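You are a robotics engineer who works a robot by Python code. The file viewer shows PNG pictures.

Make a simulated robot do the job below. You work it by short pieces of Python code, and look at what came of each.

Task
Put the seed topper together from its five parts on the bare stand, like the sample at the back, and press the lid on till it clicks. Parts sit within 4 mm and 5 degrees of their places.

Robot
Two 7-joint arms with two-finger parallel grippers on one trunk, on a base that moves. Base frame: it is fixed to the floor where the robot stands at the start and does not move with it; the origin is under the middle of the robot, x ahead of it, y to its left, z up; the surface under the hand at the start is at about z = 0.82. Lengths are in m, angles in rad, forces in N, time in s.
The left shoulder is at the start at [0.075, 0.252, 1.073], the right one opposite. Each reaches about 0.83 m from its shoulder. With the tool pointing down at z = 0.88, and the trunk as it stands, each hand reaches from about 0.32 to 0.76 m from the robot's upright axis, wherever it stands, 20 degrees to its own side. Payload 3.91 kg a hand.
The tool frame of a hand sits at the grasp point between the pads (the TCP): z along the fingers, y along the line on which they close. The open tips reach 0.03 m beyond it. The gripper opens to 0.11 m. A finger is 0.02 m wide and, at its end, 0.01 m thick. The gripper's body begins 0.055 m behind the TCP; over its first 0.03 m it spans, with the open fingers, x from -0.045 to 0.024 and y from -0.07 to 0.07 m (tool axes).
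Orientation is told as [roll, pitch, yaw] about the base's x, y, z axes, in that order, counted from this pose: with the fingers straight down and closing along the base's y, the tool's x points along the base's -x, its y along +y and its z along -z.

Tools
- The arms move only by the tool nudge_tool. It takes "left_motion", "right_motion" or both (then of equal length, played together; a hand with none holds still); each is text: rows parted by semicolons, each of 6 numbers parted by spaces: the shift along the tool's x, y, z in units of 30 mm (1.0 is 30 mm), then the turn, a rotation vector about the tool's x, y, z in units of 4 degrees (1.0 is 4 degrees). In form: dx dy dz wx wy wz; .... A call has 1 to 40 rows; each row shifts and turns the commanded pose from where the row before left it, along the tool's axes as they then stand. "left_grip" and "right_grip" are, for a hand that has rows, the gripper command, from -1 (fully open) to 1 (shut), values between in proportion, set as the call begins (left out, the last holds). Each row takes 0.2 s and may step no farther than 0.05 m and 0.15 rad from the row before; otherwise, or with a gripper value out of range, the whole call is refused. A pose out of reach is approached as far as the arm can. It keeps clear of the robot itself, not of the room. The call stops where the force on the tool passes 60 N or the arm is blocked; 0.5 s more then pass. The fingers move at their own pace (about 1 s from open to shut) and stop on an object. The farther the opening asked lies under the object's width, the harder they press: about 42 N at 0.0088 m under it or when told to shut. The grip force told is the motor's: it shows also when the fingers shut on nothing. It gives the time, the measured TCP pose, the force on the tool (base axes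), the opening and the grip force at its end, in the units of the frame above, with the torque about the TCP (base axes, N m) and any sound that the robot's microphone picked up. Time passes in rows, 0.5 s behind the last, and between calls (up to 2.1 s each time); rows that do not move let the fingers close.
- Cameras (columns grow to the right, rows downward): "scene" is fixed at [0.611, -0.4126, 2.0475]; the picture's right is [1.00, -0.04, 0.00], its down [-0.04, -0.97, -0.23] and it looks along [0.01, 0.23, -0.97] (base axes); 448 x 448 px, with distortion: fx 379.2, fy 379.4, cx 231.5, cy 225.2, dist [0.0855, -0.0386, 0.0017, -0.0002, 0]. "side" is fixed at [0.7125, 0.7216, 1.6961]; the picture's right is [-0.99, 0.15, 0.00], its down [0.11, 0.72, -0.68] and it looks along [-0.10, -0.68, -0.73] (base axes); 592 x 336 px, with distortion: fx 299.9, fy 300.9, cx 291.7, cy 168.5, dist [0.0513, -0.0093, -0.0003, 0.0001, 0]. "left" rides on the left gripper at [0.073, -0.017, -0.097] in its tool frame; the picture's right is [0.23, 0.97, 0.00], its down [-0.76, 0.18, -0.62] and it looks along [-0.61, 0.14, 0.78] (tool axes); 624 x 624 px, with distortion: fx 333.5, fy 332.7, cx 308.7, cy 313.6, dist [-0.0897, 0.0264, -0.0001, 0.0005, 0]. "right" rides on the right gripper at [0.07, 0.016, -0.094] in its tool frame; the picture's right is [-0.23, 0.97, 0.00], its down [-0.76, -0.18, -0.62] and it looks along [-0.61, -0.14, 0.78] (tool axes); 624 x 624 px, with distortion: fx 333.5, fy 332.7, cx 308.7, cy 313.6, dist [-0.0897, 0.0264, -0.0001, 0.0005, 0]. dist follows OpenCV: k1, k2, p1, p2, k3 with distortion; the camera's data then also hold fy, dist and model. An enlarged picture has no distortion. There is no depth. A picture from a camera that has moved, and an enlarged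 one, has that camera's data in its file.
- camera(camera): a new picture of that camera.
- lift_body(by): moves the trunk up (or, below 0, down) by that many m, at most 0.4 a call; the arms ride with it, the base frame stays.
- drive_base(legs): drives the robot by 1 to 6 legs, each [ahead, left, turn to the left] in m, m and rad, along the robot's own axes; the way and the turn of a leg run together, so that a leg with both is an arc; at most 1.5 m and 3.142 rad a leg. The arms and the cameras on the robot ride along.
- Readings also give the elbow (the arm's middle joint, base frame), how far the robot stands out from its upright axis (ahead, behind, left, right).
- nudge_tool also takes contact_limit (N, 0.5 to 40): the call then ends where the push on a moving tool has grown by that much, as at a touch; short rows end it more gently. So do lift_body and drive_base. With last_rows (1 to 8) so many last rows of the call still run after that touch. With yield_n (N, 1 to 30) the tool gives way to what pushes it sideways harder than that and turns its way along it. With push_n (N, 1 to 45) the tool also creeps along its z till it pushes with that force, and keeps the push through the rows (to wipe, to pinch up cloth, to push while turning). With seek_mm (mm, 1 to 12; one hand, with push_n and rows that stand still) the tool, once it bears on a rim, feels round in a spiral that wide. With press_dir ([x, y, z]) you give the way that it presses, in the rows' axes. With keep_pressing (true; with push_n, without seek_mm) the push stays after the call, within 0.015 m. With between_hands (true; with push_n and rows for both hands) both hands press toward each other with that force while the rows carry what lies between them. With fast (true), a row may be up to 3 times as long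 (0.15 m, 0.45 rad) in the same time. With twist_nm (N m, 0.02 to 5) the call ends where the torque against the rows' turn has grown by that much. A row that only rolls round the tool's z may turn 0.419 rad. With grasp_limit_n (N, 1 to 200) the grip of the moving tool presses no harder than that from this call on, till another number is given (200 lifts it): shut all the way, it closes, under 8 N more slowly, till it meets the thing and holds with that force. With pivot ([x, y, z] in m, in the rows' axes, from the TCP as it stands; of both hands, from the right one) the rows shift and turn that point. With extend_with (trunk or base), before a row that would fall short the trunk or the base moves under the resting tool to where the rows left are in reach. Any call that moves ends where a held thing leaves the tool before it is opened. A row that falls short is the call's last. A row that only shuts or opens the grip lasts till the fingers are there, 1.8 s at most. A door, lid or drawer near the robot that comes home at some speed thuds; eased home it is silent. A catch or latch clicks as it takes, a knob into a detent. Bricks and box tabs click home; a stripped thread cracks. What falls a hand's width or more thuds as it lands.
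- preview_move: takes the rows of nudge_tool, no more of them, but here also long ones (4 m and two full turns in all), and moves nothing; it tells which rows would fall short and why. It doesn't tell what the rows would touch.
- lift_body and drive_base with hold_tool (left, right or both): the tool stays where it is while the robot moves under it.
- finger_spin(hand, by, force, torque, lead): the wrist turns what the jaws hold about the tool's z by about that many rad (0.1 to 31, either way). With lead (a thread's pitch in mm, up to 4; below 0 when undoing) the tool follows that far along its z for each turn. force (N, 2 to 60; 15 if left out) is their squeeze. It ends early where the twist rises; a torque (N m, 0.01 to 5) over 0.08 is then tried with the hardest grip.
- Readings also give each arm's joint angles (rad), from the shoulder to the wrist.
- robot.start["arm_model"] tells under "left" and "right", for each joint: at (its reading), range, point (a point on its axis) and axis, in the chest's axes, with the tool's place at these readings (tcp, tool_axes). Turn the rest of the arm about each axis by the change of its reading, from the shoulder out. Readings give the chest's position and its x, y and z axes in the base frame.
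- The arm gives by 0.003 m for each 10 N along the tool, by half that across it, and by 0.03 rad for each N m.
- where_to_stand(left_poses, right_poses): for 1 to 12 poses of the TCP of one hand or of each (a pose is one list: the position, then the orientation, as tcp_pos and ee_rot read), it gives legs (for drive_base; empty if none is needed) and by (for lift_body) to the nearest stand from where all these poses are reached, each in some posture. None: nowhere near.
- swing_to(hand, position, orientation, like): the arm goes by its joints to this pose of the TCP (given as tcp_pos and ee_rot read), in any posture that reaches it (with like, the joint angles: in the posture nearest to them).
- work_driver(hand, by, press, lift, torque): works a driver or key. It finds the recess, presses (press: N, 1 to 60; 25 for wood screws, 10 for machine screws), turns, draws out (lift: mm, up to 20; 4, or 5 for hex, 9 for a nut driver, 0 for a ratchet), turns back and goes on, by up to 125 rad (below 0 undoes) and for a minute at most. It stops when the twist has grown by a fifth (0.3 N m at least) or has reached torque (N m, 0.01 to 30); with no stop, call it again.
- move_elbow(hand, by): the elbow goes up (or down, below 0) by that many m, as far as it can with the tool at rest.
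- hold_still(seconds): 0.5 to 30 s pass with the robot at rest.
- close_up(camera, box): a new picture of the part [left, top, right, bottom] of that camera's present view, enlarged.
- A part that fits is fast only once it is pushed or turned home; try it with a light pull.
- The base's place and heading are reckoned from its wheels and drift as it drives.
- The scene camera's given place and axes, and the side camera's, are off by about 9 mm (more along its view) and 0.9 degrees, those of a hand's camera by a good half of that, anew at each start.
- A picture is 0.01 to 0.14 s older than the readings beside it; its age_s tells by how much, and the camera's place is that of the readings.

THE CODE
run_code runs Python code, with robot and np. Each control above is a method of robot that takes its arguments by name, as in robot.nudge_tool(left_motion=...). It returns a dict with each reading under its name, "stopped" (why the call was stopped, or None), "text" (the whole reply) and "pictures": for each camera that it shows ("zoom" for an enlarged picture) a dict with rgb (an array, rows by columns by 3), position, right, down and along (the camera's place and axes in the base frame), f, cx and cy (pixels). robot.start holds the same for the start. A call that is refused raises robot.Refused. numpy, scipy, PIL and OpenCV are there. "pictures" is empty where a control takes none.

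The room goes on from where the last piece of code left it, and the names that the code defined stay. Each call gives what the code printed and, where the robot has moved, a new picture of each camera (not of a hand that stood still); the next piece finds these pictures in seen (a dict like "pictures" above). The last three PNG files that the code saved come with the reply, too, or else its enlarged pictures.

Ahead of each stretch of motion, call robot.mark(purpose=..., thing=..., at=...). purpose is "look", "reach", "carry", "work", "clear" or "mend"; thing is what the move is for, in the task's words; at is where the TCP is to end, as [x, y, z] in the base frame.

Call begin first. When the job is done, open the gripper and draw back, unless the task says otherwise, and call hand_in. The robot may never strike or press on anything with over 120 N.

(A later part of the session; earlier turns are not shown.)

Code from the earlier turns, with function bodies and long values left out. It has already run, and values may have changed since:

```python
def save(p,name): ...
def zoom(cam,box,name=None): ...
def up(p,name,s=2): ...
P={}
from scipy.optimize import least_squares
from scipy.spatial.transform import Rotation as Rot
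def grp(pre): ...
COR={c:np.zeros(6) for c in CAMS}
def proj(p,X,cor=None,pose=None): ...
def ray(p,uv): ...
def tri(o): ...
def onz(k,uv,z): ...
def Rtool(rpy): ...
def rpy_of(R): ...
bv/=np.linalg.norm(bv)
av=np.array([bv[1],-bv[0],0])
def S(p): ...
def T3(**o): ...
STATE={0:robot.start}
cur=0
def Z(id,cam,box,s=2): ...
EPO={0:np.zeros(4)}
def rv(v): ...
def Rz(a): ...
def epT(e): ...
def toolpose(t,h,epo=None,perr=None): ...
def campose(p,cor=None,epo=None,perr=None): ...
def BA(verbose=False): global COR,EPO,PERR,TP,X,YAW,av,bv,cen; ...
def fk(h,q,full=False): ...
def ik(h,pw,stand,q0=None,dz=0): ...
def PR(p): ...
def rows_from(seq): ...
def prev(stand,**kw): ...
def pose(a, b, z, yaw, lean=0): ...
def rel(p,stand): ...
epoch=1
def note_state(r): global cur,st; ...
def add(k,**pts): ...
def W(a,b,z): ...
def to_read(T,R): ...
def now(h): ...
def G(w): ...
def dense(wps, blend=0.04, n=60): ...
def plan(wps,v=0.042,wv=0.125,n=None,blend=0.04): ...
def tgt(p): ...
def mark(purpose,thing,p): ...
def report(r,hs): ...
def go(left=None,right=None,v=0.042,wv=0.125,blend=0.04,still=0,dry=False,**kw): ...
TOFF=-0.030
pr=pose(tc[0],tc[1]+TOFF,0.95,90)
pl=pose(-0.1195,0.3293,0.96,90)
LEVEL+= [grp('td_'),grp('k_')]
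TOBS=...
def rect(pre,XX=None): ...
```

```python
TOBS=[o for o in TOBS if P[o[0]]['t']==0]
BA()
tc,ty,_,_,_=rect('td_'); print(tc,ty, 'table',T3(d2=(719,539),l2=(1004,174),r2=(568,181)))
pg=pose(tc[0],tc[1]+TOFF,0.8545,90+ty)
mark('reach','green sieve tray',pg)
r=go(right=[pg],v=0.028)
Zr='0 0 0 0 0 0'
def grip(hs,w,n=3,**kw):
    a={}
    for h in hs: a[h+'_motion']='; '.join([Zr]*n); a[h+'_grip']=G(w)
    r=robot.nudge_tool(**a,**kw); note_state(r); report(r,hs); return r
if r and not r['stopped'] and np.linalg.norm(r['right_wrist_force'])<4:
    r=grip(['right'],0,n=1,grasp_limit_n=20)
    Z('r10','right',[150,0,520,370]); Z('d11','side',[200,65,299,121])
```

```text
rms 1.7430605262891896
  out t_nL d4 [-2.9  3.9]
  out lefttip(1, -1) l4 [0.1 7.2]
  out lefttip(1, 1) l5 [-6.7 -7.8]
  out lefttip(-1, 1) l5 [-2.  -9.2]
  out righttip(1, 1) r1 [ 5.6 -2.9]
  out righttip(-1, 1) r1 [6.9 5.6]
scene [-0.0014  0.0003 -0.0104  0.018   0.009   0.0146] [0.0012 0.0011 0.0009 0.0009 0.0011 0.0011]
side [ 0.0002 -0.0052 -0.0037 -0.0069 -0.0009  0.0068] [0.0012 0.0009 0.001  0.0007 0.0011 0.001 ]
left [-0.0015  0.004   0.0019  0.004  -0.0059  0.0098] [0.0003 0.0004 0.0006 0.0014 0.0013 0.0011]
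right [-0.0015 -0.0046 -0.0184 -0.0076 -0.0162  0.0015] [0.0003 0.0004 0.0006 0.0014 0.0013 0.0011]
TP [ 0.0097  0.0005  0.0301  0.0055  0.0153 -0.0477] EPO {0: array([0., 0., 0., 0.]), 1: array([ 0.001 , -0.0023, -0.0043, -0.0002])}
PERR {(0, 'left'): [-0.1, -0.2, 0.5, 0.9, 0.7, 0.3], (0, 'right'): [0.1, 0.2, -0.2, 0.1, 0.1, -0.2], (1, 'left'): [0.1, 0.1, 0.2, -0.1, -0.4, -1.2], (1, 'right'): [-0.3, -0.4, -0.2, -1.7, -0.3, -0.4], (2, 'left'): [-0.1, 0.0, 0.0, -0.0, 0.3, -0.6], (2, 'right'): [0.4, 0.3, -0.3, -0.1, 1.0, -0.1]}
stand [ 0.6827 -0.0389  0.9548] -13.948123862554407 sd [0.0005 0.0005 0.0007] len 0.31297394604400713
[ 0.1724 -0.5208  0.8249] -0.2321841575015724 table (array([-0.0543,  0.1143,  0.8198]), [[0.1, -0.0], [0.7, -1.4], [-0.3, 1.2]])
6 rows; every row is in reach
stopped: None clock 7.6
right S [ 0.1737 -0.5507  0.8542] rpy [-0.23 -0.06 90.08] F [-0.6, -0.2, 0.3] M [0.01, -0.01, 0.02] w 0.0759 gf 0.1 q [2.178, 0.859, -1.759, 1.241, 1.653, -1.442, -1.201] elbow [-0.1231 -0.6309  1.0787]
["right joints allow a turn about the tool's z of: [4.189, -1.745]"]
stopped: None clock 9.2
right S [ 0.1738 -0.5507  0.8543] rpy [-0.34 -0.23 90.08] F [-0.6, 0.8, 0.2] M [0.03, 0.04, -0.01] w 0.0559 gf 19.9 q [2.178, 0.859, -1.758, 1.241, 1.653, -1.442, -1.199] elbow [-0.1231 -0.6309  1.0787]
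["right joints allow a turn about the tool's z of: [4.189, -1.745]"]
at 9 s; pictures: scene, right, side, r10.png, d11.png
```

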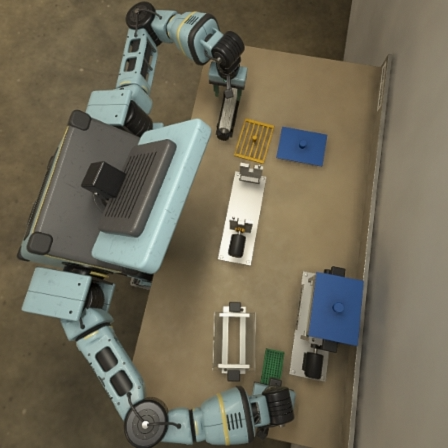

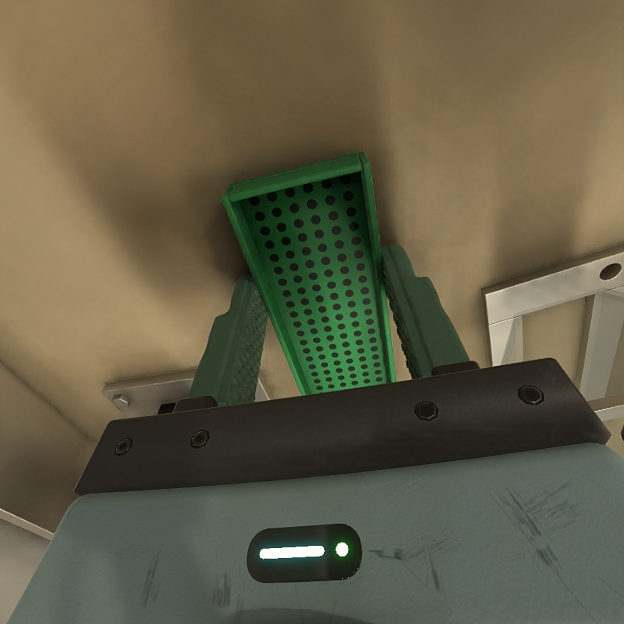

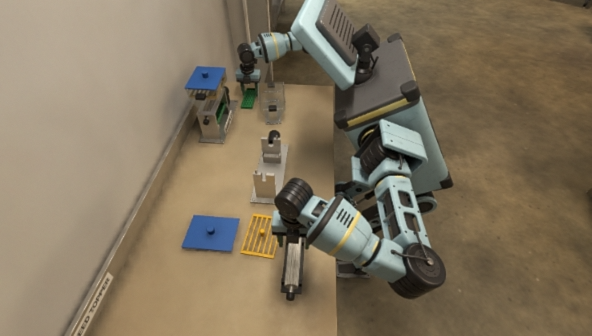

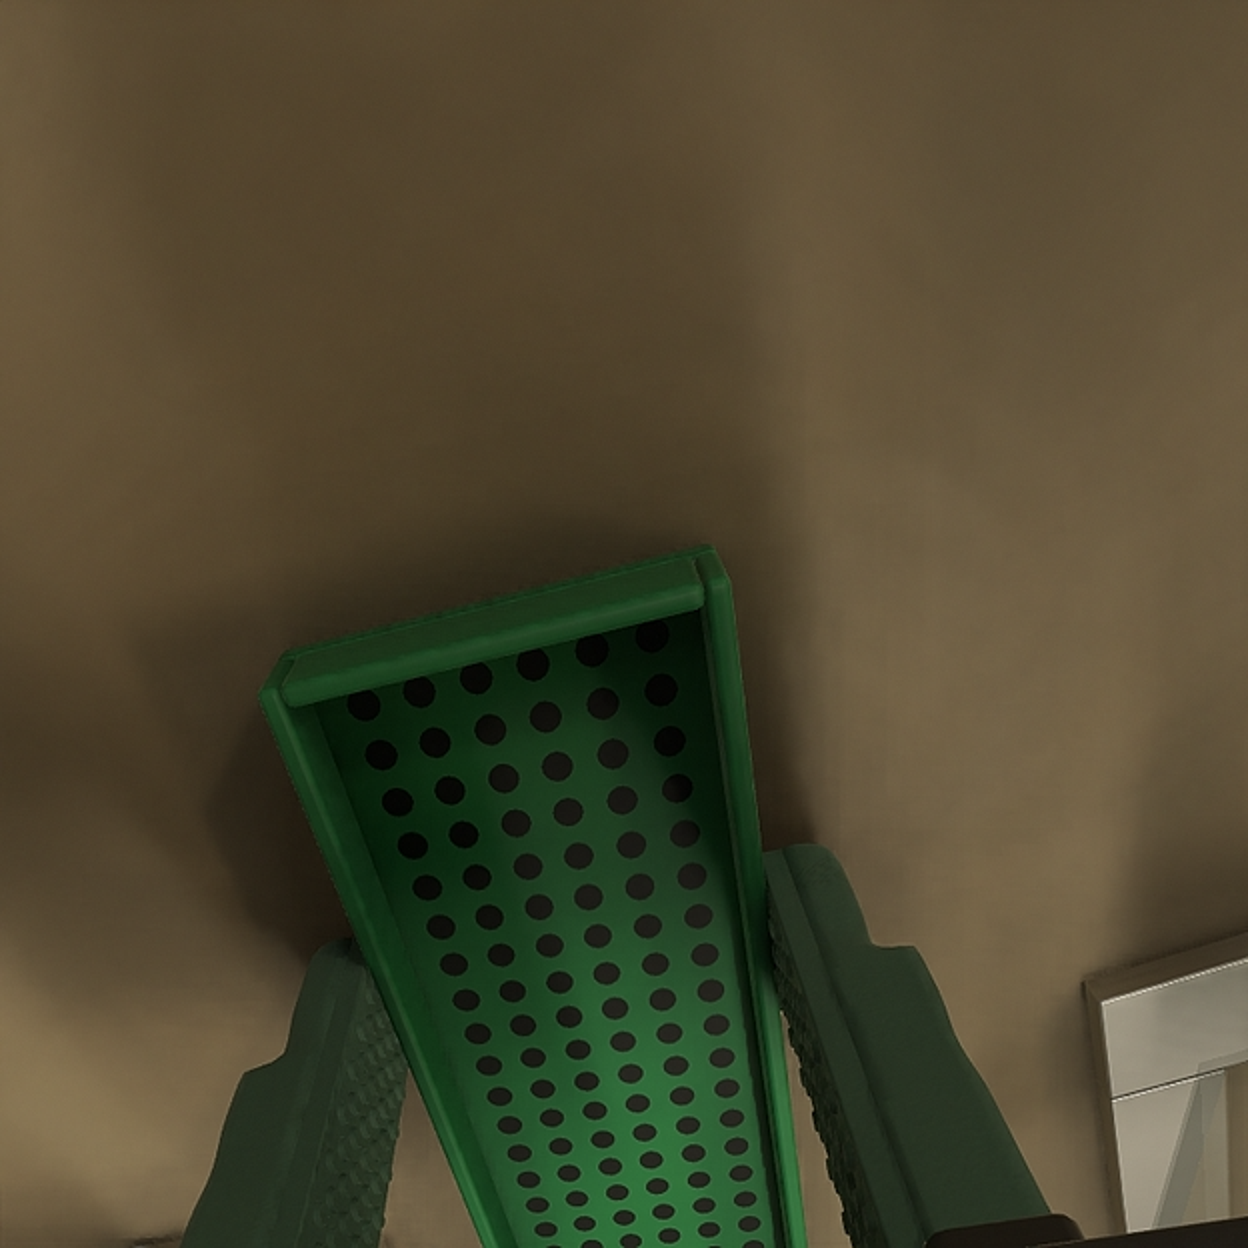

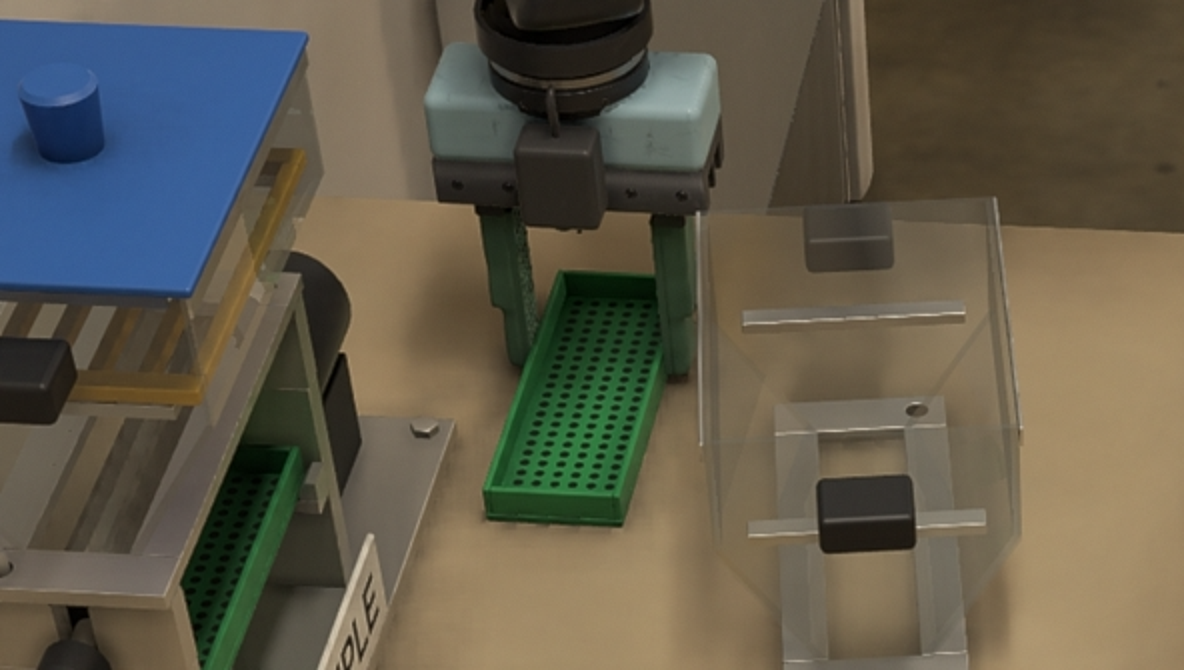

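```python
def meas(t,h): return np.array(STATE[t][h+'_tcp_pos']),Rtool(STATE[t][h+'_ee_rot'])
def comp(c,m,t): return c[0]+c[1]@m[1].T@(t[0]-m[0]), c[1]@m[1].T@t[1]
Rh=Rtool([0,0,-0.241])
CMD={'left':comp((meas(1,'left')[0],Rh),meas(1,'left'),tgt(pl)),'right':comp(comp((meas(1,'right')[0],Rh),meas(1,'right'),tgt(pr)),meas(2,'right'),tgt(pg))}
def go(left=None,right=None,v=0.042,wv=0.125,blend=0.04,still=0,dry=False,**kw):
    wp={h:[CMD[h]]+[tgt(p) for p in L] for h,L in(('left',left),('right',right)) if L is not None}
    n=max(len(plan(w,v,wv,None,blend))-1 for w in wp.values())
    return run({h:(lambda s:s+[s[-1]]*still)(plan(w,v,wv,n,blend)) for h,w in wp.items()},dry,**kw)
def run(seqs,dry=False,**kw):
    args={h+'_motion':rows_from(s) for h,s in seqs.items()}
    pv=robot.preview_move(**args)['text']; print(len(list(seqs.values())[0])-1,'rows;',pv)
    if dry or 'every row' not in pv: return None
    r=robot.nudge_tool(**args,**kw); note_state(r); report(r,seqs)
    for h,s in seqs.items():
        if r['stopped'] or 'push_n' in kw or 'yield_n' in kw: CMD[h]=(now(h)[0],s[-1][1])
        else:
            CMD[h]=s[-1]; d=now(h)[0]-s[-1][0]; print(h,'err a,b,z mm',(np.array([d@av,d@bv,d[2]])*1000).round(1))
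    return r
ph=pose(0,TOFF,1.012,90)
mark('carry','green sieve tray',pose(0,TOFF,0.915,90))
r=go(right=[pose(0.172,-0.551,1.0,90),pose(0.10,-0.43,1.03,90),pose(0,TOFF-0.015,1.035,90),ph],blend=0.05)
Z('r11','right',[100,0,560,460]); Z('s10','scene',[205,150,280,225]); Z('d12','side',[210,115,335,186])
```

```text
19 rows; every row is in reach
stopped: None clock 13.5
right S [-0.0018 -0.0296  1.0114] rpy [ 0.11  0.06 90.02] F [-0.5, -0.6, 0.2] M [-0.02, 0.03, -0.04] w 0.0559 gf 20.0 q [2.496, -0.115, -1.6, 1.375, 1.95, -1.574, -0.086] elbow [-0.0553 -0.331   1.1927]
["right joints allow a turn about the tool's z of: [3.316, -2.967]"]
right err a,b,z mm [-1.8  0.4 -0.6]
at 13 s; pictures: scene, right, side, r11.png, s10.png, d12.png
```

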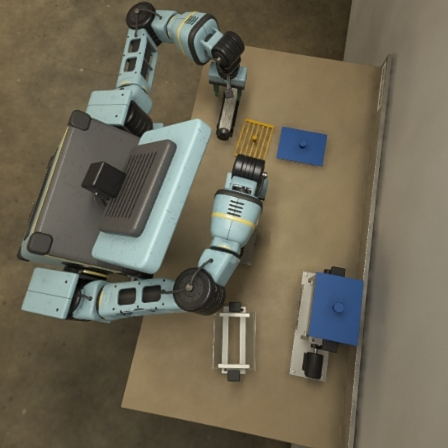

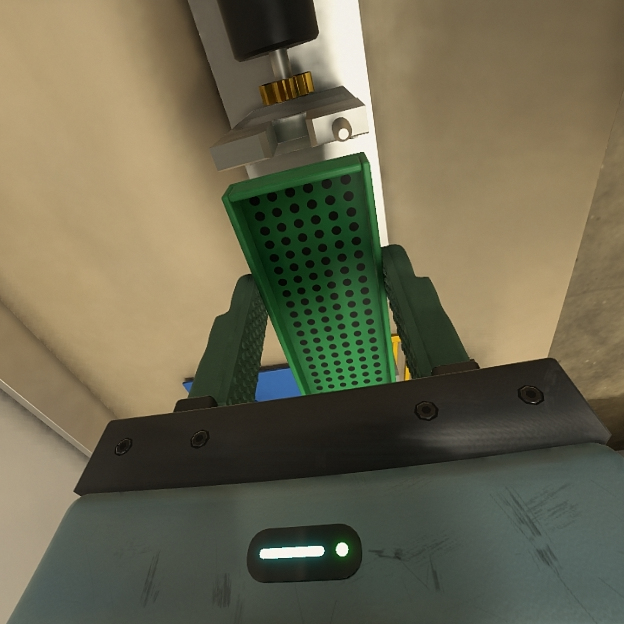

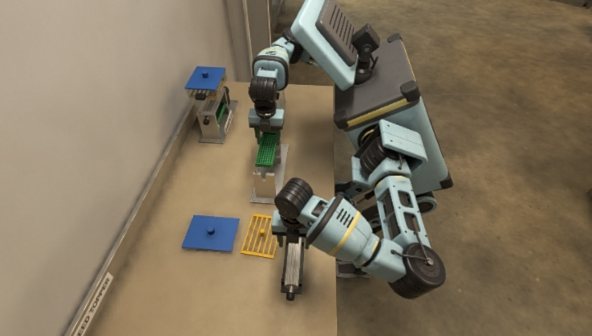

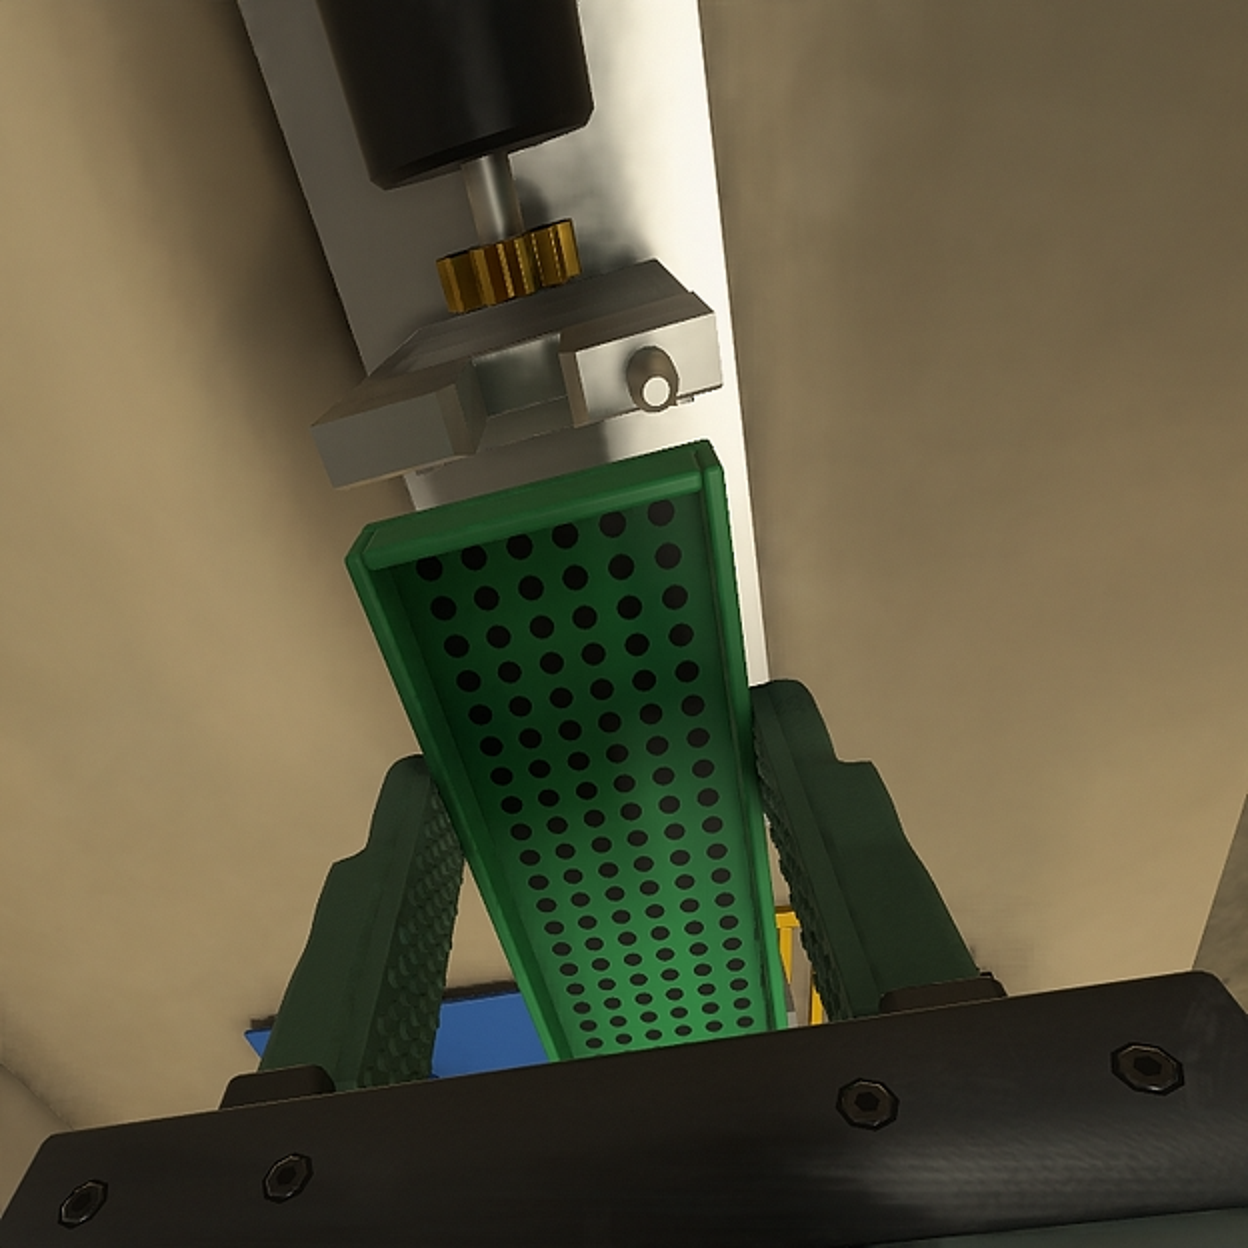

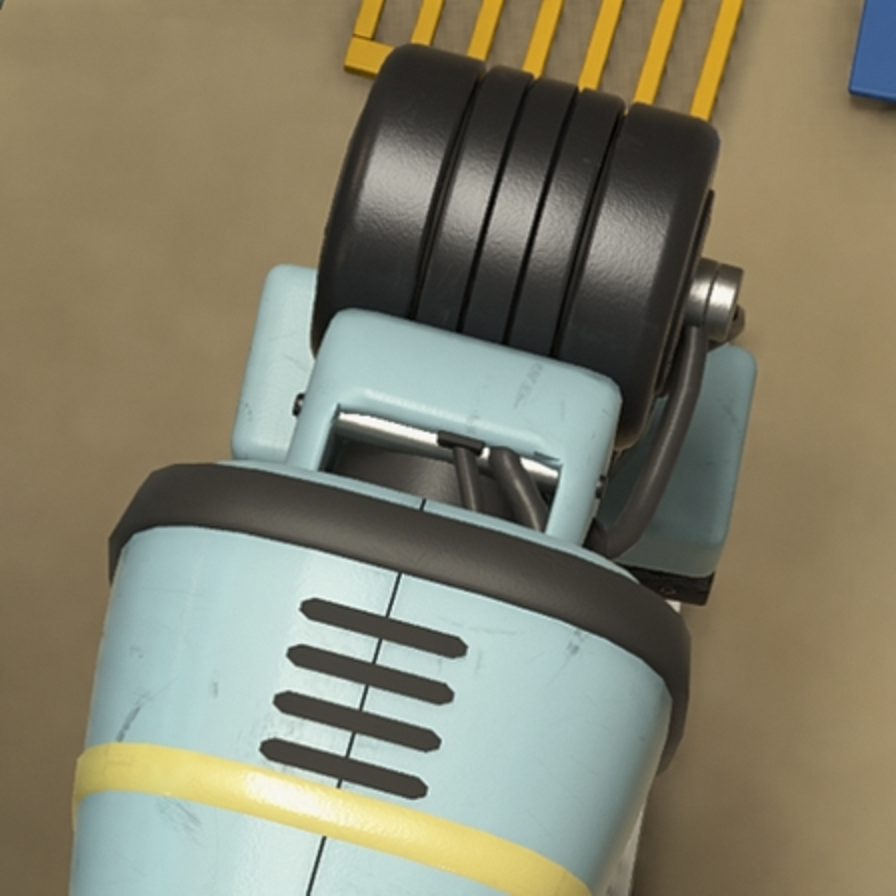

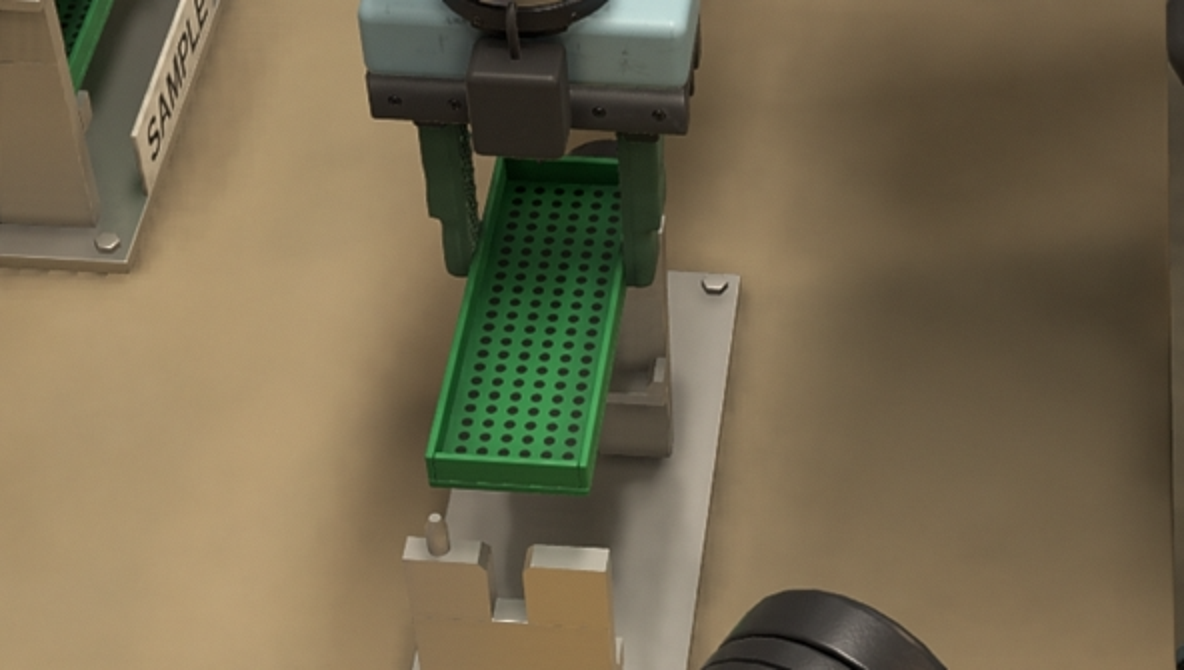

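```python
for n,uv in dict(pinR=(656,391),u_fR=(311,429),u_nR=(714,311)).items(): print(n,proj(P['r11'],X[n])-uv)
add('r11',pinR=(656,391),u_fR=(311,429),u_nR=(714,311)); BA()
def fitpose(obs,x0):
    # obs: (picture, local point (a,b,z), uv); returns a,b,z and rotation (deg) in the stand's axes
    A=np.array([av,bv,[0,0,1]]).T
    def f(x): return np.concatenate([proj(P[k],W(*x[:3])+A@rv(x[3:])@np.array(p))-uv for k,p,uv in obs])
    s=least_squares(f,np.array(list(x0)+[0,0,0.]),x_scale=0.001); print('fit',s.x[:3],np.degrees(s.x[3:]).round(2),'res',s.fun.round(1)); return s.x
_,_,_,dl,dw=rect('td_')
def dot(i,j): return (dw/2-dw*j/5,-dl/2+dl*i/21,0)   # i from the right end, j from the far side
obs=[('r11',dot(1,0),(443,608)),('r11',dot(1,5),(668,555)),('r11',dot(20,0),(594,1043)),('r11',dot(20,5),(745,1022)),('r11',dot(6,0),(502,776)),('r11',dot(6,5),(698,738))]
fitpose(obs,(0,0,0.98))
obs+=[('d12',dot(0,0),(520,190)),('d12',dot(20,0),(464,436)),('d12',dot(20,5),(571,440))]
x=fitpose(obs,(0,0,0.98)); print(S(toolpose(cur,'right')[0]))
print('ledge',T3(s1=(556,280),r2=(353,769),l2=(408,901)),T3(d1=(697,417),l1=(742,720)))
```

```text
pinR [-17.3024   5.0877]
u_fR [-14.1658   2.9883]
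u_nR [-16.6687   5.4613]
rms 1.872863759721577
  out t_nL d4 [-2.9  3.9]
  out lefttip(1, -1) l4 [-1.4  7.5]
  out lefttip(1, 1) l5 [-8.1 -7.2]
  out lefttip(-1, 1) l5 [-3.3 -8.7]
  out righttip(1, 1) r1 [ 9.  -2.5]
  out righttip(-1, 1) r1 [9.8 6.1]
scene [-0.0016  0.0003 -0.0106  0.018   0.0091  0.0142] [0.0012 0.0011 0.0009 0.0009 0.0011 0.0011]
side [ 0.0005 -0.0052 -0.0038 -0.0068 -0.0011  0.0066] [0.0012 0.0009 0.001  0.0007 0.0011 0.001 ]
left [-0.0015  0.004   0.0017  0.0038 -0.0057  0.0097] [0.0003 0.0004 0.0006 0.0014 0.0013 0.0011]
right [-0.0017 -0.0046 -0.0185 -0.0076 -0.0158  0.0012] [0.0003 0.0004 0.0006 0.0014 0.0013 0.0011]
TP [ 0.0097  0.0005  0.0301  0.0055  0.0154 -0.0479] EPO {0: array([0., 0., 0., 0.]), 1: array([ 0.0014, -0.0024, -0.0043, -0.0002])}
PERR {(0, 'left'): [-0.2, -0.2, 0.5, 0.7, 0.6, 0.2], (0, 'right'): [0.2, 0.2, -0.2, -0.1, 0.0, -0.4], (1, 'left'): [-0.2, 0.2, 0.2, -0.2, -0.2, -1.1], (1, 'right'): [-0.5, -0.4, -0.2, -1.7, -0.2, -0.5], (2, 'left'): [-0.4, 0.2, 0.0, 0.2, 0.7, -0.6], (2, 'right'): [0.2, 0.4, -0.3, -0.0, 1.2, -0.1], (5, 'right'): [2.0, -0.4, 0.0, -0.3, -0.5, 0.4]}
stand [ 0.6827 -0.0389  0.9549] -13.930883258132098 sd [0.0005 0.0005 0.0007] len 0.3130268020069861
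fit [-0.0019 -0.0021  0.9799] [-5.95 -0.38 -0.88] res [-2.6  2.3  3.8  3.1  5.8  1.  -4.5  1.8 -2.2 -4.  -0.3 -4.5]
fit [-0.0021 -0.0037  0.9831] [-4.86  2.02 -0.72] res [ -7.1  -4.9   3.3  -1.8   7.1   8.    0.2  13.5  -4.6  -6.2   1.2  -3.    1.9 -17.2  -0.6  17.1  -1.6  17.8]
[ 0.0006 -0.0295  1.0114]
ledge (array([0.0287, 0.0815, 0.8803]), [[-0.1, 0.1], [0.1, 0.7], [0.4, -0.8]]) (array([-0.0286, -0.0678,  0.8806]), [[-0.4, -0.8], [1.9, -0.9]])
at 13 s; pictures: none, as the robot has not moved
```

```python
obs=[('r11',dot(1,0),(443,608)),('r11',dot(1,5),(668,555)),('r11',dot(18,0),(594,1043)),('r11',dot(18,5),(745,1022)),('r11',dot(6,0),(502,776)),('r11',dot(6,5),(698,738))]
fitpose(obs,(0,0,0.98))
obs2=[('d12',dot(0,0),(520,190)),('d12',dot(20,0),(464,436)),('d12',dot(20,5),(571,440))]
x=fitpose(obs+obs2,(0,0,0.98)); print(S(toolpose(cur,'right')[0]))
for t in STATE: print(t,STATE[t]['chest position'],STATE[t]['robot x, y, heading'],STATE[t]['left_tcp_pos'])
```

```text
fit [-0.0021 -0.0008  0.9828] [-0.26  0.27 -0.29] res [ 0.1 -0.4  0.1  0.5  0.3  0.1 -0.  -0.1 -0.4  0.1  0.1 -0.3]
fit [-0.0024 -0.0019  0.9846] [ 0.27  1.44 -0.1 ] res [-2.4 -3.8 -0.2 -2.7  1.1  3.7  2.8  5.6 -1.7 -0.7  1.1  0.   0.9 -4.8 -1.2  6.9 -1.2  7.4]
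[ 0.0006 -0.0295  1.0114]
0 [0.0579, -0.0006, 1.0826] [-0.0007, -0.0009, 0.0] [0.5103, 0.1135, 1.1051]
1 [0.2794, -0.0931, 1.0833] [0.2214, -0.0788, -0.241] [0.7459, -0.089, 1.1054]
2 [0.2793, -0.0927, 1.0837] [0.2218, -0.0789, -0.241] [0.6406, 0.3124, 0.9614]
3 [0.2791, -0.0926, 1.0835] [0.2217, -0.0789, -0.241] [0.6404, 0.3123, 0.9615]
4 [0.2792, -0.0927, 1.0835] [0.2217, -0.0789, -0.241] [0.6404, 0.3123, 0.9615]
5 [0.2793, -0.0927, 1.0831] [0.2217, -0.079, -0.241] [0.6405, 0.3121, 0.9617]
at 13 s; pictures: none, as the robot has not moved
```

```python
for n,uv in dict(pinL=(435,517),u_nL=(609,570),u_fL=(403,558),b_nR=(714,285)).items(): print(n,proj(P['d12'],X[n])-uv)
for z in (0.981,0.9828,0.985):
    print(z,[S(onz('d12',uv,z))-np.array(p) for k,p,uv in obs2], S(onz('d12',(426,457),z+0.0115)),S(onz('d12',(587,464),z+0.0115)))
print('r10 h_fR',proj(P['r10'],X['h_fR'])-(1101,1002))
fitpose([('r10',dot(1,0),(381,755)),('r10',dot(1,5),(661,689)),('r10',dot(15,0),(546,1230)),('r10',dot(15,5),(749,1199)),('r10',dot(6,0),(454,964)),('r10',dot(6,5),(698,916))],(0.17,-0.52,0.825))
Z('d13','side',[220,110,319,166]); Z('r12','right',[205,60,385,240])
```

```text
pinL [-0.4861  0.3695]
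u_nL [-3.6327  1.0642]
u_fL [-0.4276  0.8346]
b_nR [ 0.9084 -3.4408]
0.981 [array([-0.0019, -0.0023,  0.981 ]), array([-0.0013, -0.0086,  0.981 ]), array([-0.0013, -0.0097,  0.981 ])] [0.0264 0.0793 0.9925] [-0.0295  0.0781  0.9925]
0.9828 [array([-0.0023, -0.0003,  0.9828]), array([-0.0017, -0.0069,  0.9828]), array([-0.0017, -0.0079,  0.9828])] [0.026  0.0809 0.9943] [-0.0298  0.0798  0.9943]
0.985 [array([-0.0028,  0.0022,  0.985 ]), array([-0.0023, -0.0048,  0.985 ]), array([-0.0021, -0.0058,  0.985 ])] [0.0254 0.083  0.9965] [-0.0302  0.0819  0.9965]
r10 h_fR [2.5982 1.2206]
fit [ 0.1723 -0.5209  0.8247] [ 0.09  0.12 -0.  ] res [-0.4 -0.3 -0.4 -0.2  1.5 -0.2 -2.   0.4  0.3  0.4  1.  -0. ]
at 13 s; pictures: d13.png, r12.png
```

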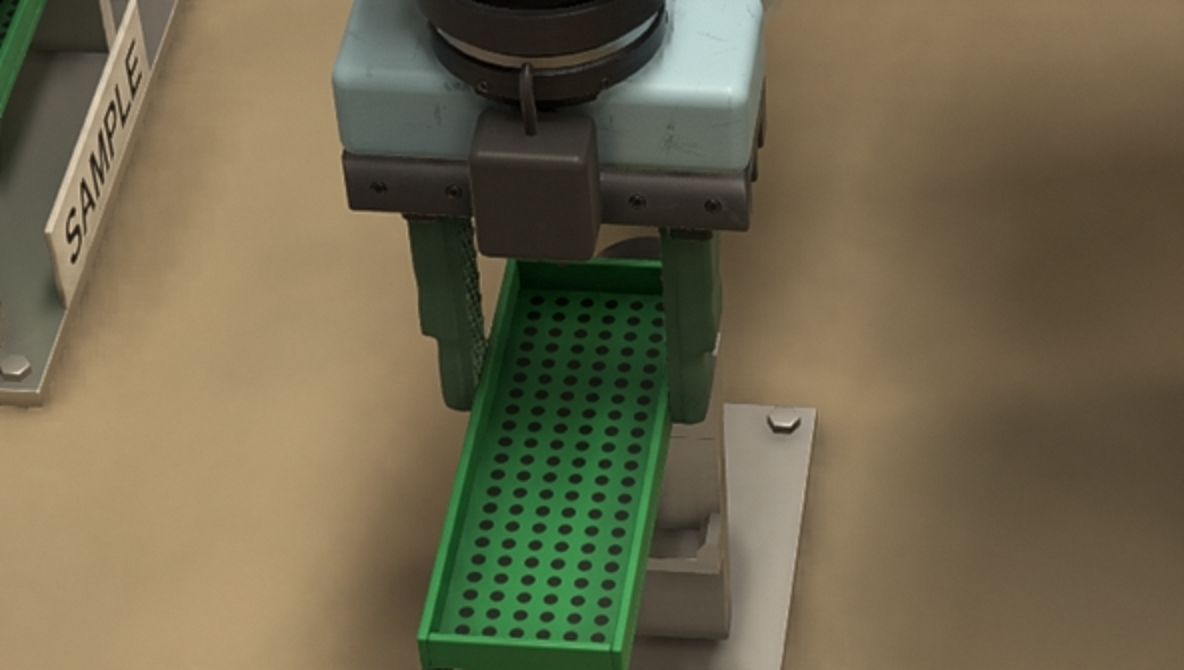

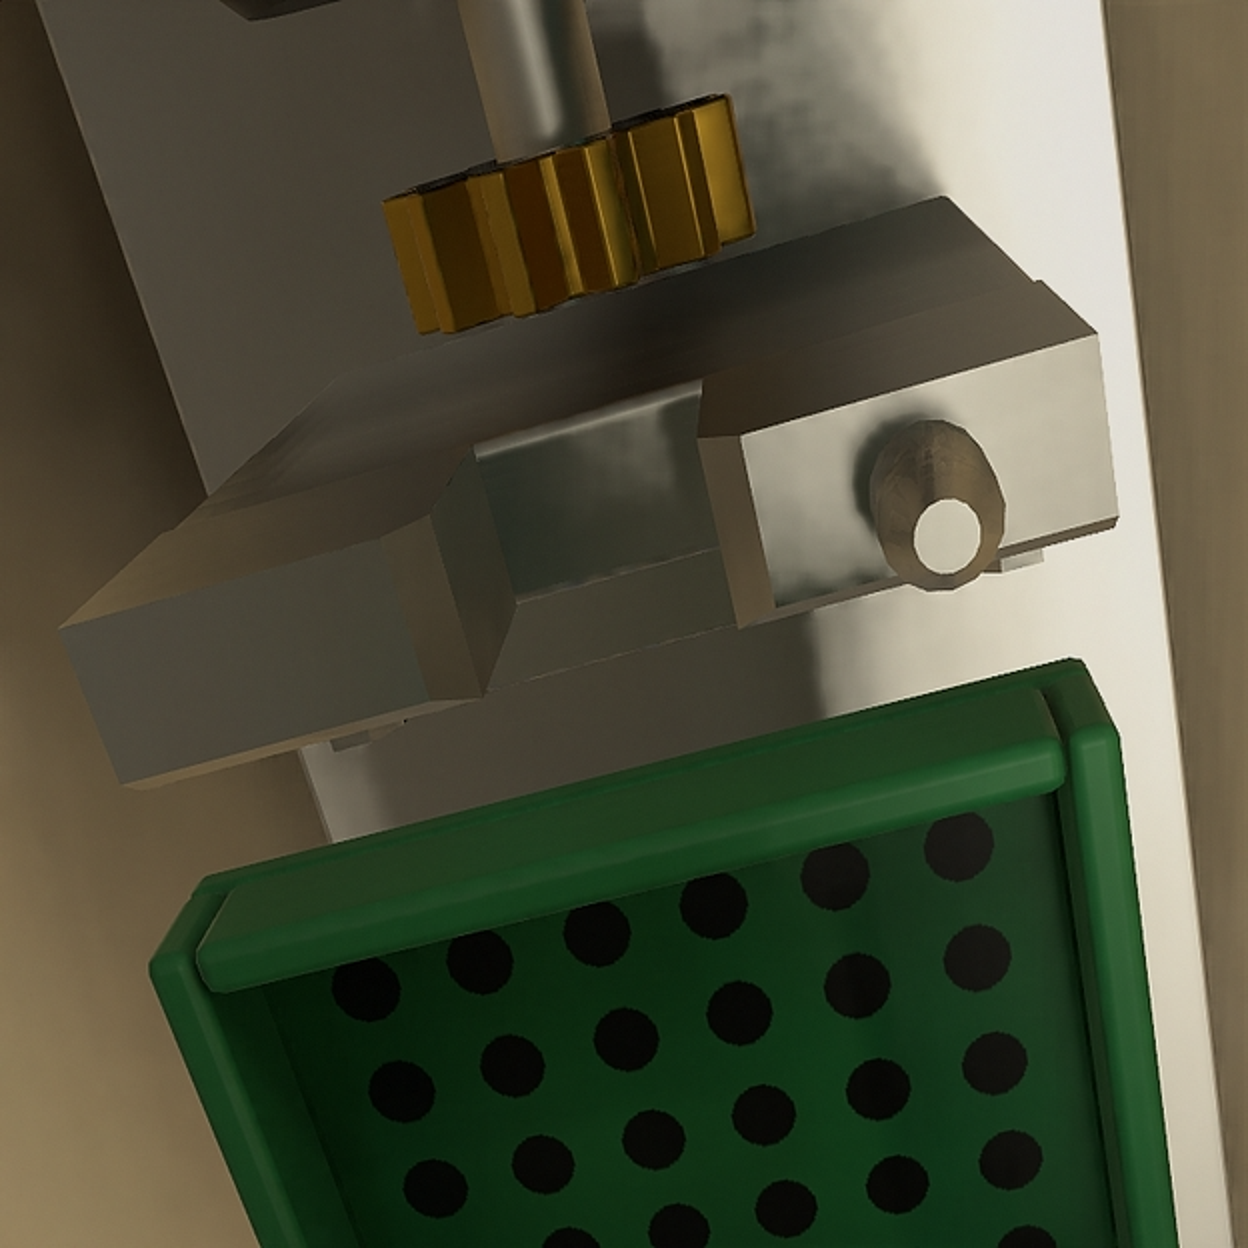

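```python
for k in('r1','r5','r8','r10','r11','r12'):
    T,R=meas(P[k]['t'],'right'); print(k,R.T@(P[k]['position']-T))
def cmdw(h):
    Re,te=epT(EPO[epoch]); return Re@CMD[h][0]+te,Re@CMD[h][1]
def dlt(h,da=0,db=0,dz=0,rot=(0,0,0),about=None):
    T,R=cmdw(h); A=np.array([av,bv,[0,0,1]]).T; D=rv(A@np.radians(rot)); c=T if about is None else about
    return (c+D@(T-c)+A@np.array([da,db,dz]),D@R)
p1=dlt('right',0.0020,0.0006,-0.012,(0.1,0,0.25)); p2=dlt('right',0.0020,0.0006,-0.0978,(0.1,0,0.25))
mark('carry','green sieve tray',p2)
r=go(right=[p1,p2],v=0.02,blend=0.005,contact_limit=5)
Z('r13','right',[100,0,560,460]); Z('d14','side',[210,125,335,196])
```

```text
r1 [ 0.0691  0.0141 -0.0913]
r5 [ 0.0701  0.0147 -0.0934]
r8 [ 0.0708  0.0168 -0.093 ]
r10 [ 0.0697  0.016  -0.0935]
r11 [ 0.0709  0.0173 -0.0946]
r12 [ 0.0709  0.0173 -0.0946]
7 rows; every row is in reach
stopped: None clock 17.8
right S [ 0.0005 -0.0293  0.915 ] rpy [ 0.06  0.   90.4 ] F [0.4, 0.1, -1.7] M [0.0, 0.0, 0.0] w 0.0559 gf 20.4 q [2.346, -0.117, -1.716, 1.445, 1.817, -1.433, -0.051] elbow [-0.04   -0.331   1.1385]
["right joints allow a turn about the tool's z of: [2.269, -2.967]"]
right err a,b,z mm [-1.9  0.2  0.8]
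at 18 s; pictures: scene, right, side, r13.png, d14.png
```

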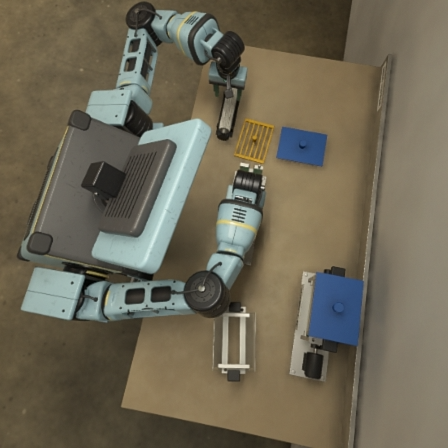

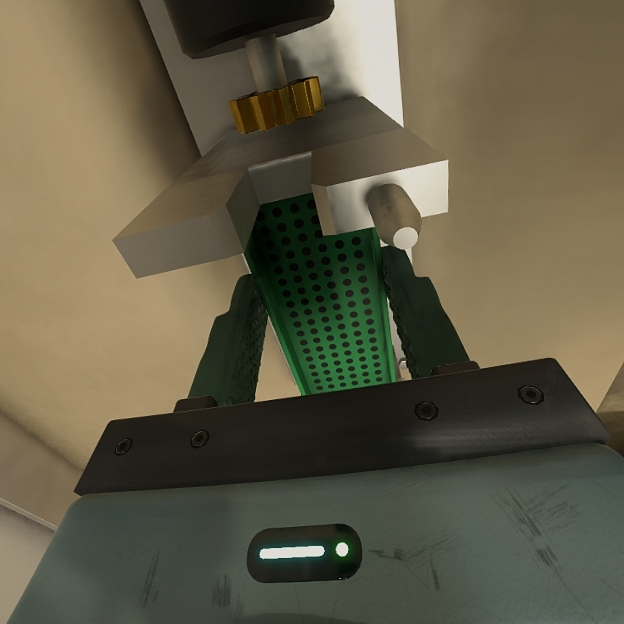

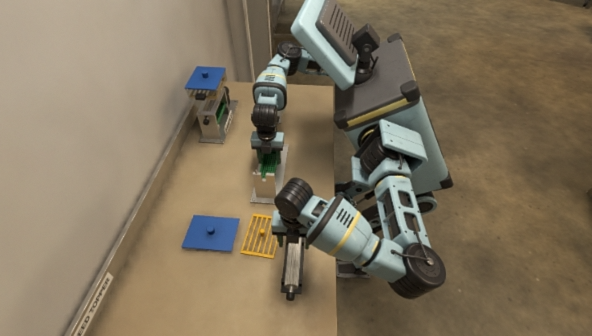

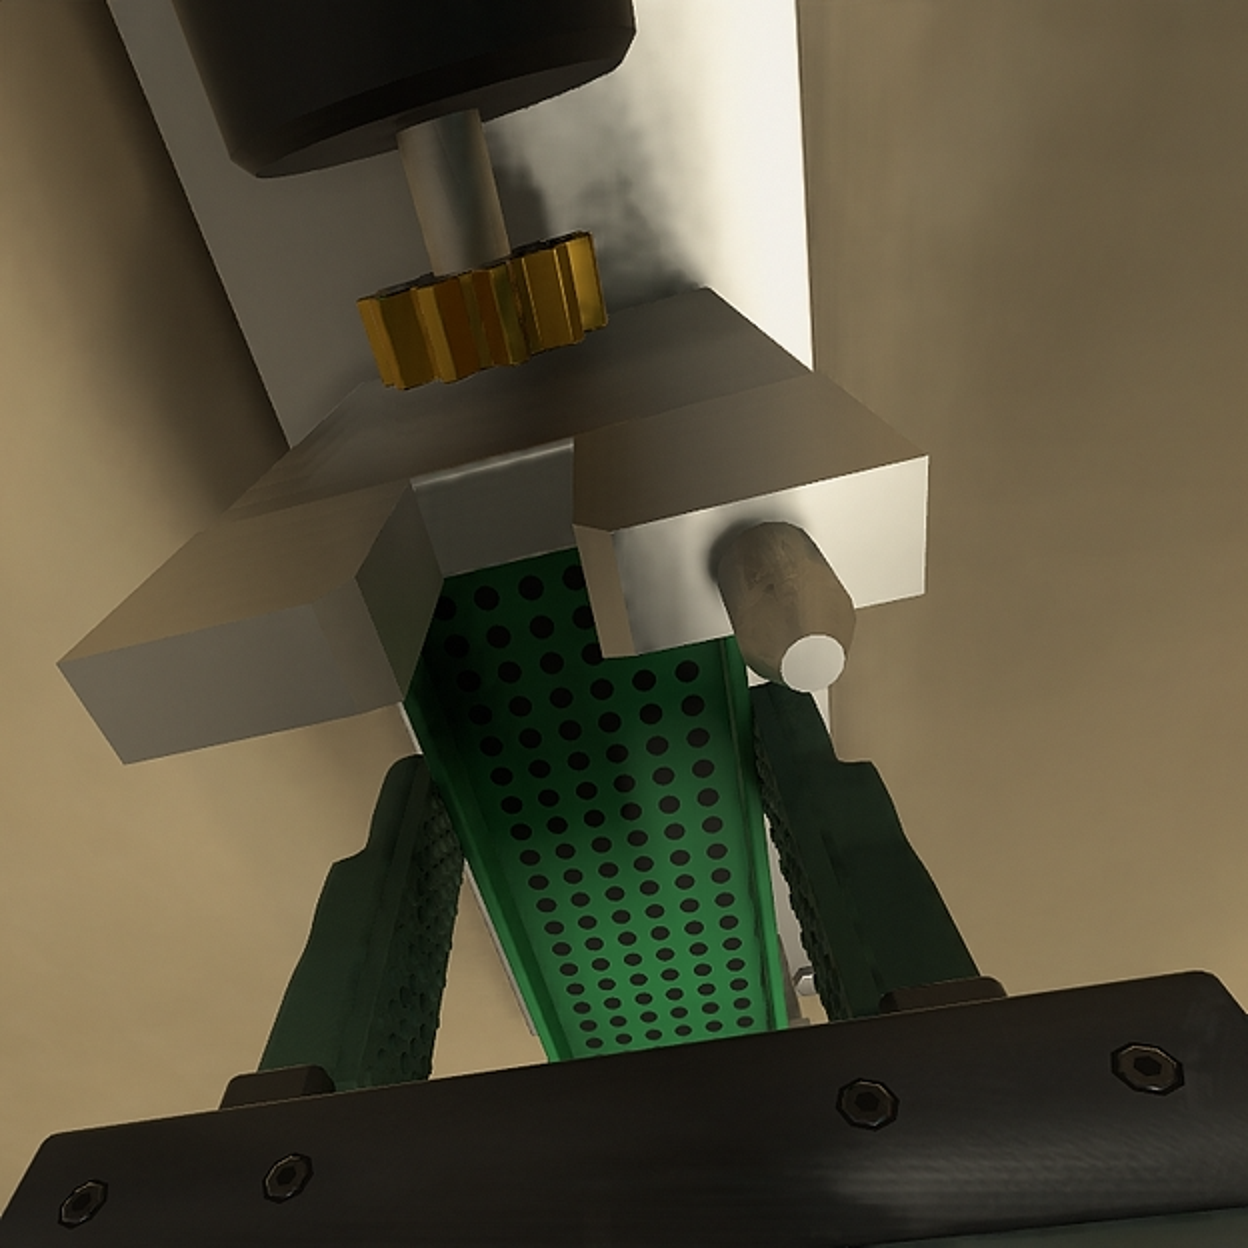

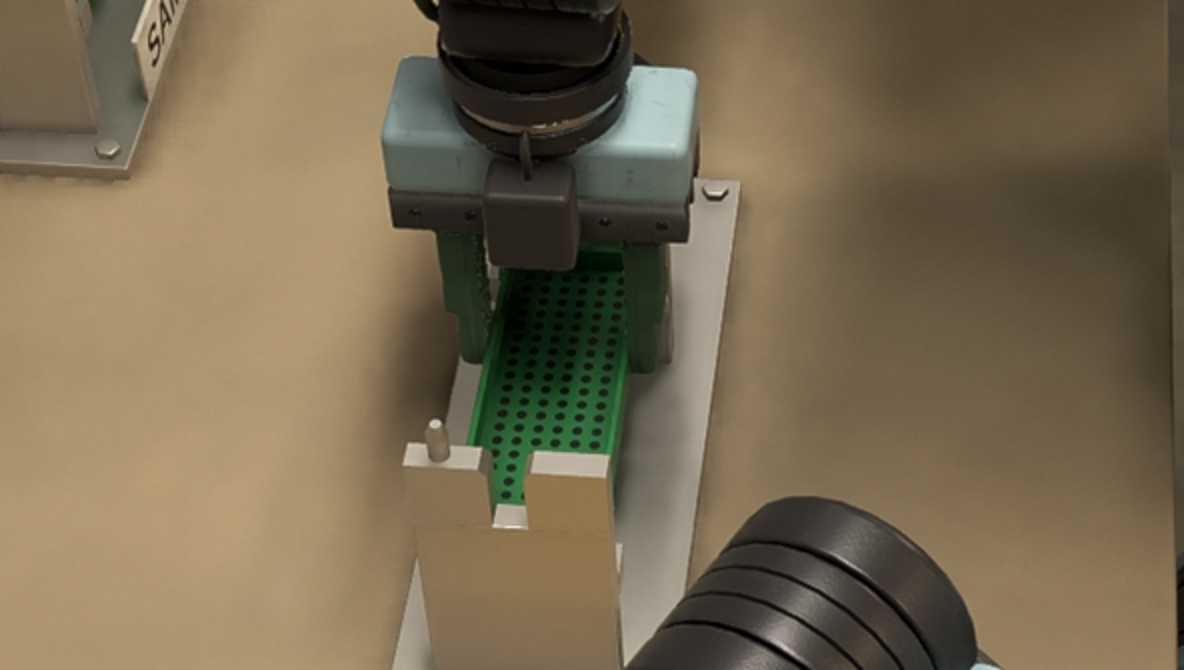

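```python
MNT={}
for h in('left','right'):
    ks={p['t']:p for p in P.values() if p['cam']==h}; cs=[];rs=[]
    for t,p in ks.items():
        T,R=meas(t,h); campose(p); cs.append(R.T@(p['position']-T)); rs.append(R.T@p['R0'])
    MNT[h]=(np.mean(cs,0),Rot.from_matrix(rs).mean().as_matrix()); print(h,np.array(cs),[(Rot.from_matrix(MNT[h][1].T@x).as_rotvec()*1000).round(1).tolist() for x in rs])
def campose(p,cor=None,epo=None,perr=None):
    cor=COR if cor is None else cor; c=cor[p['cam']]
    if p['cam'] in MNT:
        T,Rt=toolpose(p['t'],p['cam'],epo,perr); C=T+Rt@MNT[p['cam']][0]; R=Rt@MNT[p['cam']][1]
    else:
        if 'R0' not in p:
            U,_,Vt=np.linalg.svd(np.array([p['right'],p['down'],p['along']]).T); p['R0']=U@Vt
        C=np.array(p['position']);R=p['R0']
    return C+R@c[:3],R@rv(c[3:])
add('r12',pinR=(947,537),u_fR=(60,627),u_nR=(1098,333)); add('r13',pinR=(813,663),u_fR=(57,663),u_nR=(928,456)); add('r10',h_fR=(1101,1002))
BA(); _,_,_,dl,dw=rect('td_')
obs=[('r13',dot(1,1),(486,598)),('r13',dot(3,5),(687,671)),('r13',dot(18,0),(594,1043)),('r13',dot(18,5),(745,1022)),('r13',dot(6,0),(502,776)),('r13',dot(6,5),(698,738))]
obs[-1]=('r13',dot(6,5),(698,738))
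fitpose([o for i,o in enumerate(obs) if i!=1],(0,0,0.885))
print('ledge',T3(s1=(556,280),r2=(353,769),l2=(408,901)),'table',T3(d2=(719,539),l2=(1004,174),r2=(568,181)),rect('td_'))
```

```text
left [[ 0.0715 -0.0162 -0.098 ]
 [ 0.0718 -0.0174 -0.0979]
 [ 0.0731 -0.0177 -0.098 ]] [[-1.7, 0.4, 0.8], [1.4, 0.7, -0.9], [0.3, -1.0, 0.2]]
right [[ 0.0691  0.0141 -0.0913]
 [ 0.0701  0.0147 -0.0934]
 [ 0.0708  0.0168 -0.093 ]
 [ 0.0697  0.016  -0.0935]
 [ 0.0709  0.0173 -0.0946]
 [ 0.0707  0.0168 -0.0935]] [[-0.4, 0.4, -1.1], [1.6, 0.2, 0.3], [-1.1, -0.9, -0.9], [1.1, 0.9, 1.8], [0.3, -1.3, 0.7], [-1.4, 0.7, -0.8]]
rms 1.3927749831981795
  out t_nL d4 [-2.9  3.9]
  out lefttip(1, -1) l4 [-0.8  7.3]
  out righttip(-1, 1) r1 [3.3 5.8]
scene [-0.0003  0.0014 -0.0122  0.019   0.008   0.0131] [0.0012 0.0011 0.0009 0.0008 0.001  0.0011]
side [ 0.0011 -0.0048 -0.0058 -0.0073 -0.0014  0.0051] [0.0012 0.0009 0.001  0.0007 0.0011 0.001 ]
left [-0.0012  0.0048  0.0021  0.0043 -0.0031  0.0087] [0.0003 0.0004 0.0005 0.0014 0.0013 0.0011]
right [-0.0035 -0.0042 -0.0169 -0.0063 -0.0135 -0.0006] [0.0003 0.0004 0.0005 0.0013 0.0012 0.001 ]
TP [ 0.0097  0.0007  0.0301  0.0055  0.0163 -0.0487] EPO {0: array([0., 0., 0., 0.]), 1: array([ 0.0009, -0.0029, -0.006 ,  0.0001])}
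PERR {(0, 'left'): [-0.3, 0.3, 0.5, 1.5, -0.2, -0.9], (0, 'right'): [0.3, -0.3, -0.9, -1.0, -0.5, -0.9], (1, 'left'): [-0.3, 0.3, -0.5, -1.1, 1.0, 0.5], (1, 'right'): [-0.1, -0.2, 0.2, -0.7, -0.7, -0.3], (2, 'left'): [0.2, -0.1, -0.3, -0.2, 0.2, -0.4], (2, 'right'): [0.0, -0.1, -0.3, -0.4, 0.4, 0.6], (4, 'right'): [-0.0, 0.2, 0.2, 0.2, 0.2, -0.2], (5, 'right'): [-0.2, -0.1, 0.3, -0.3, -0.2, -0.1], (6, 'right'): [0.5, 0.0, 0.4, -0.5, 0.4, 0.5]}
stand [ 0.6828 -0.0384  0.9542] -13.858731886023369 sd [0.0005 0.0005 0.0007] len 0.3137795673779782
fit [0.0006 0.0001 0.8842] [-0.24  0.53  0.22] res [ 0.4 -0.1  0.2 -0.1 -0.   0.1 -0.5  0.2 -0.1 -0. ]
ledge (array([0.0287, 0.0818, 0.8794]), [[-0.0, -0.0], [0.0, 0.7], [0.3, -0.9]]) table (array([-0.0546,  0.1146,  0.8189]), [[0.2, 0.0], [0.6, -1.5], [-0.3, 1.4]]) (array([ 0.1727, -0.5219,  0.8235]), np.float64(-0.20619781947633348), np.float64(-0.24812372403917654), np.float64(0.14574286845839196), np.float64(0.03807142570481953))
at 18 s; pictures: none, as the robot has not moved
```

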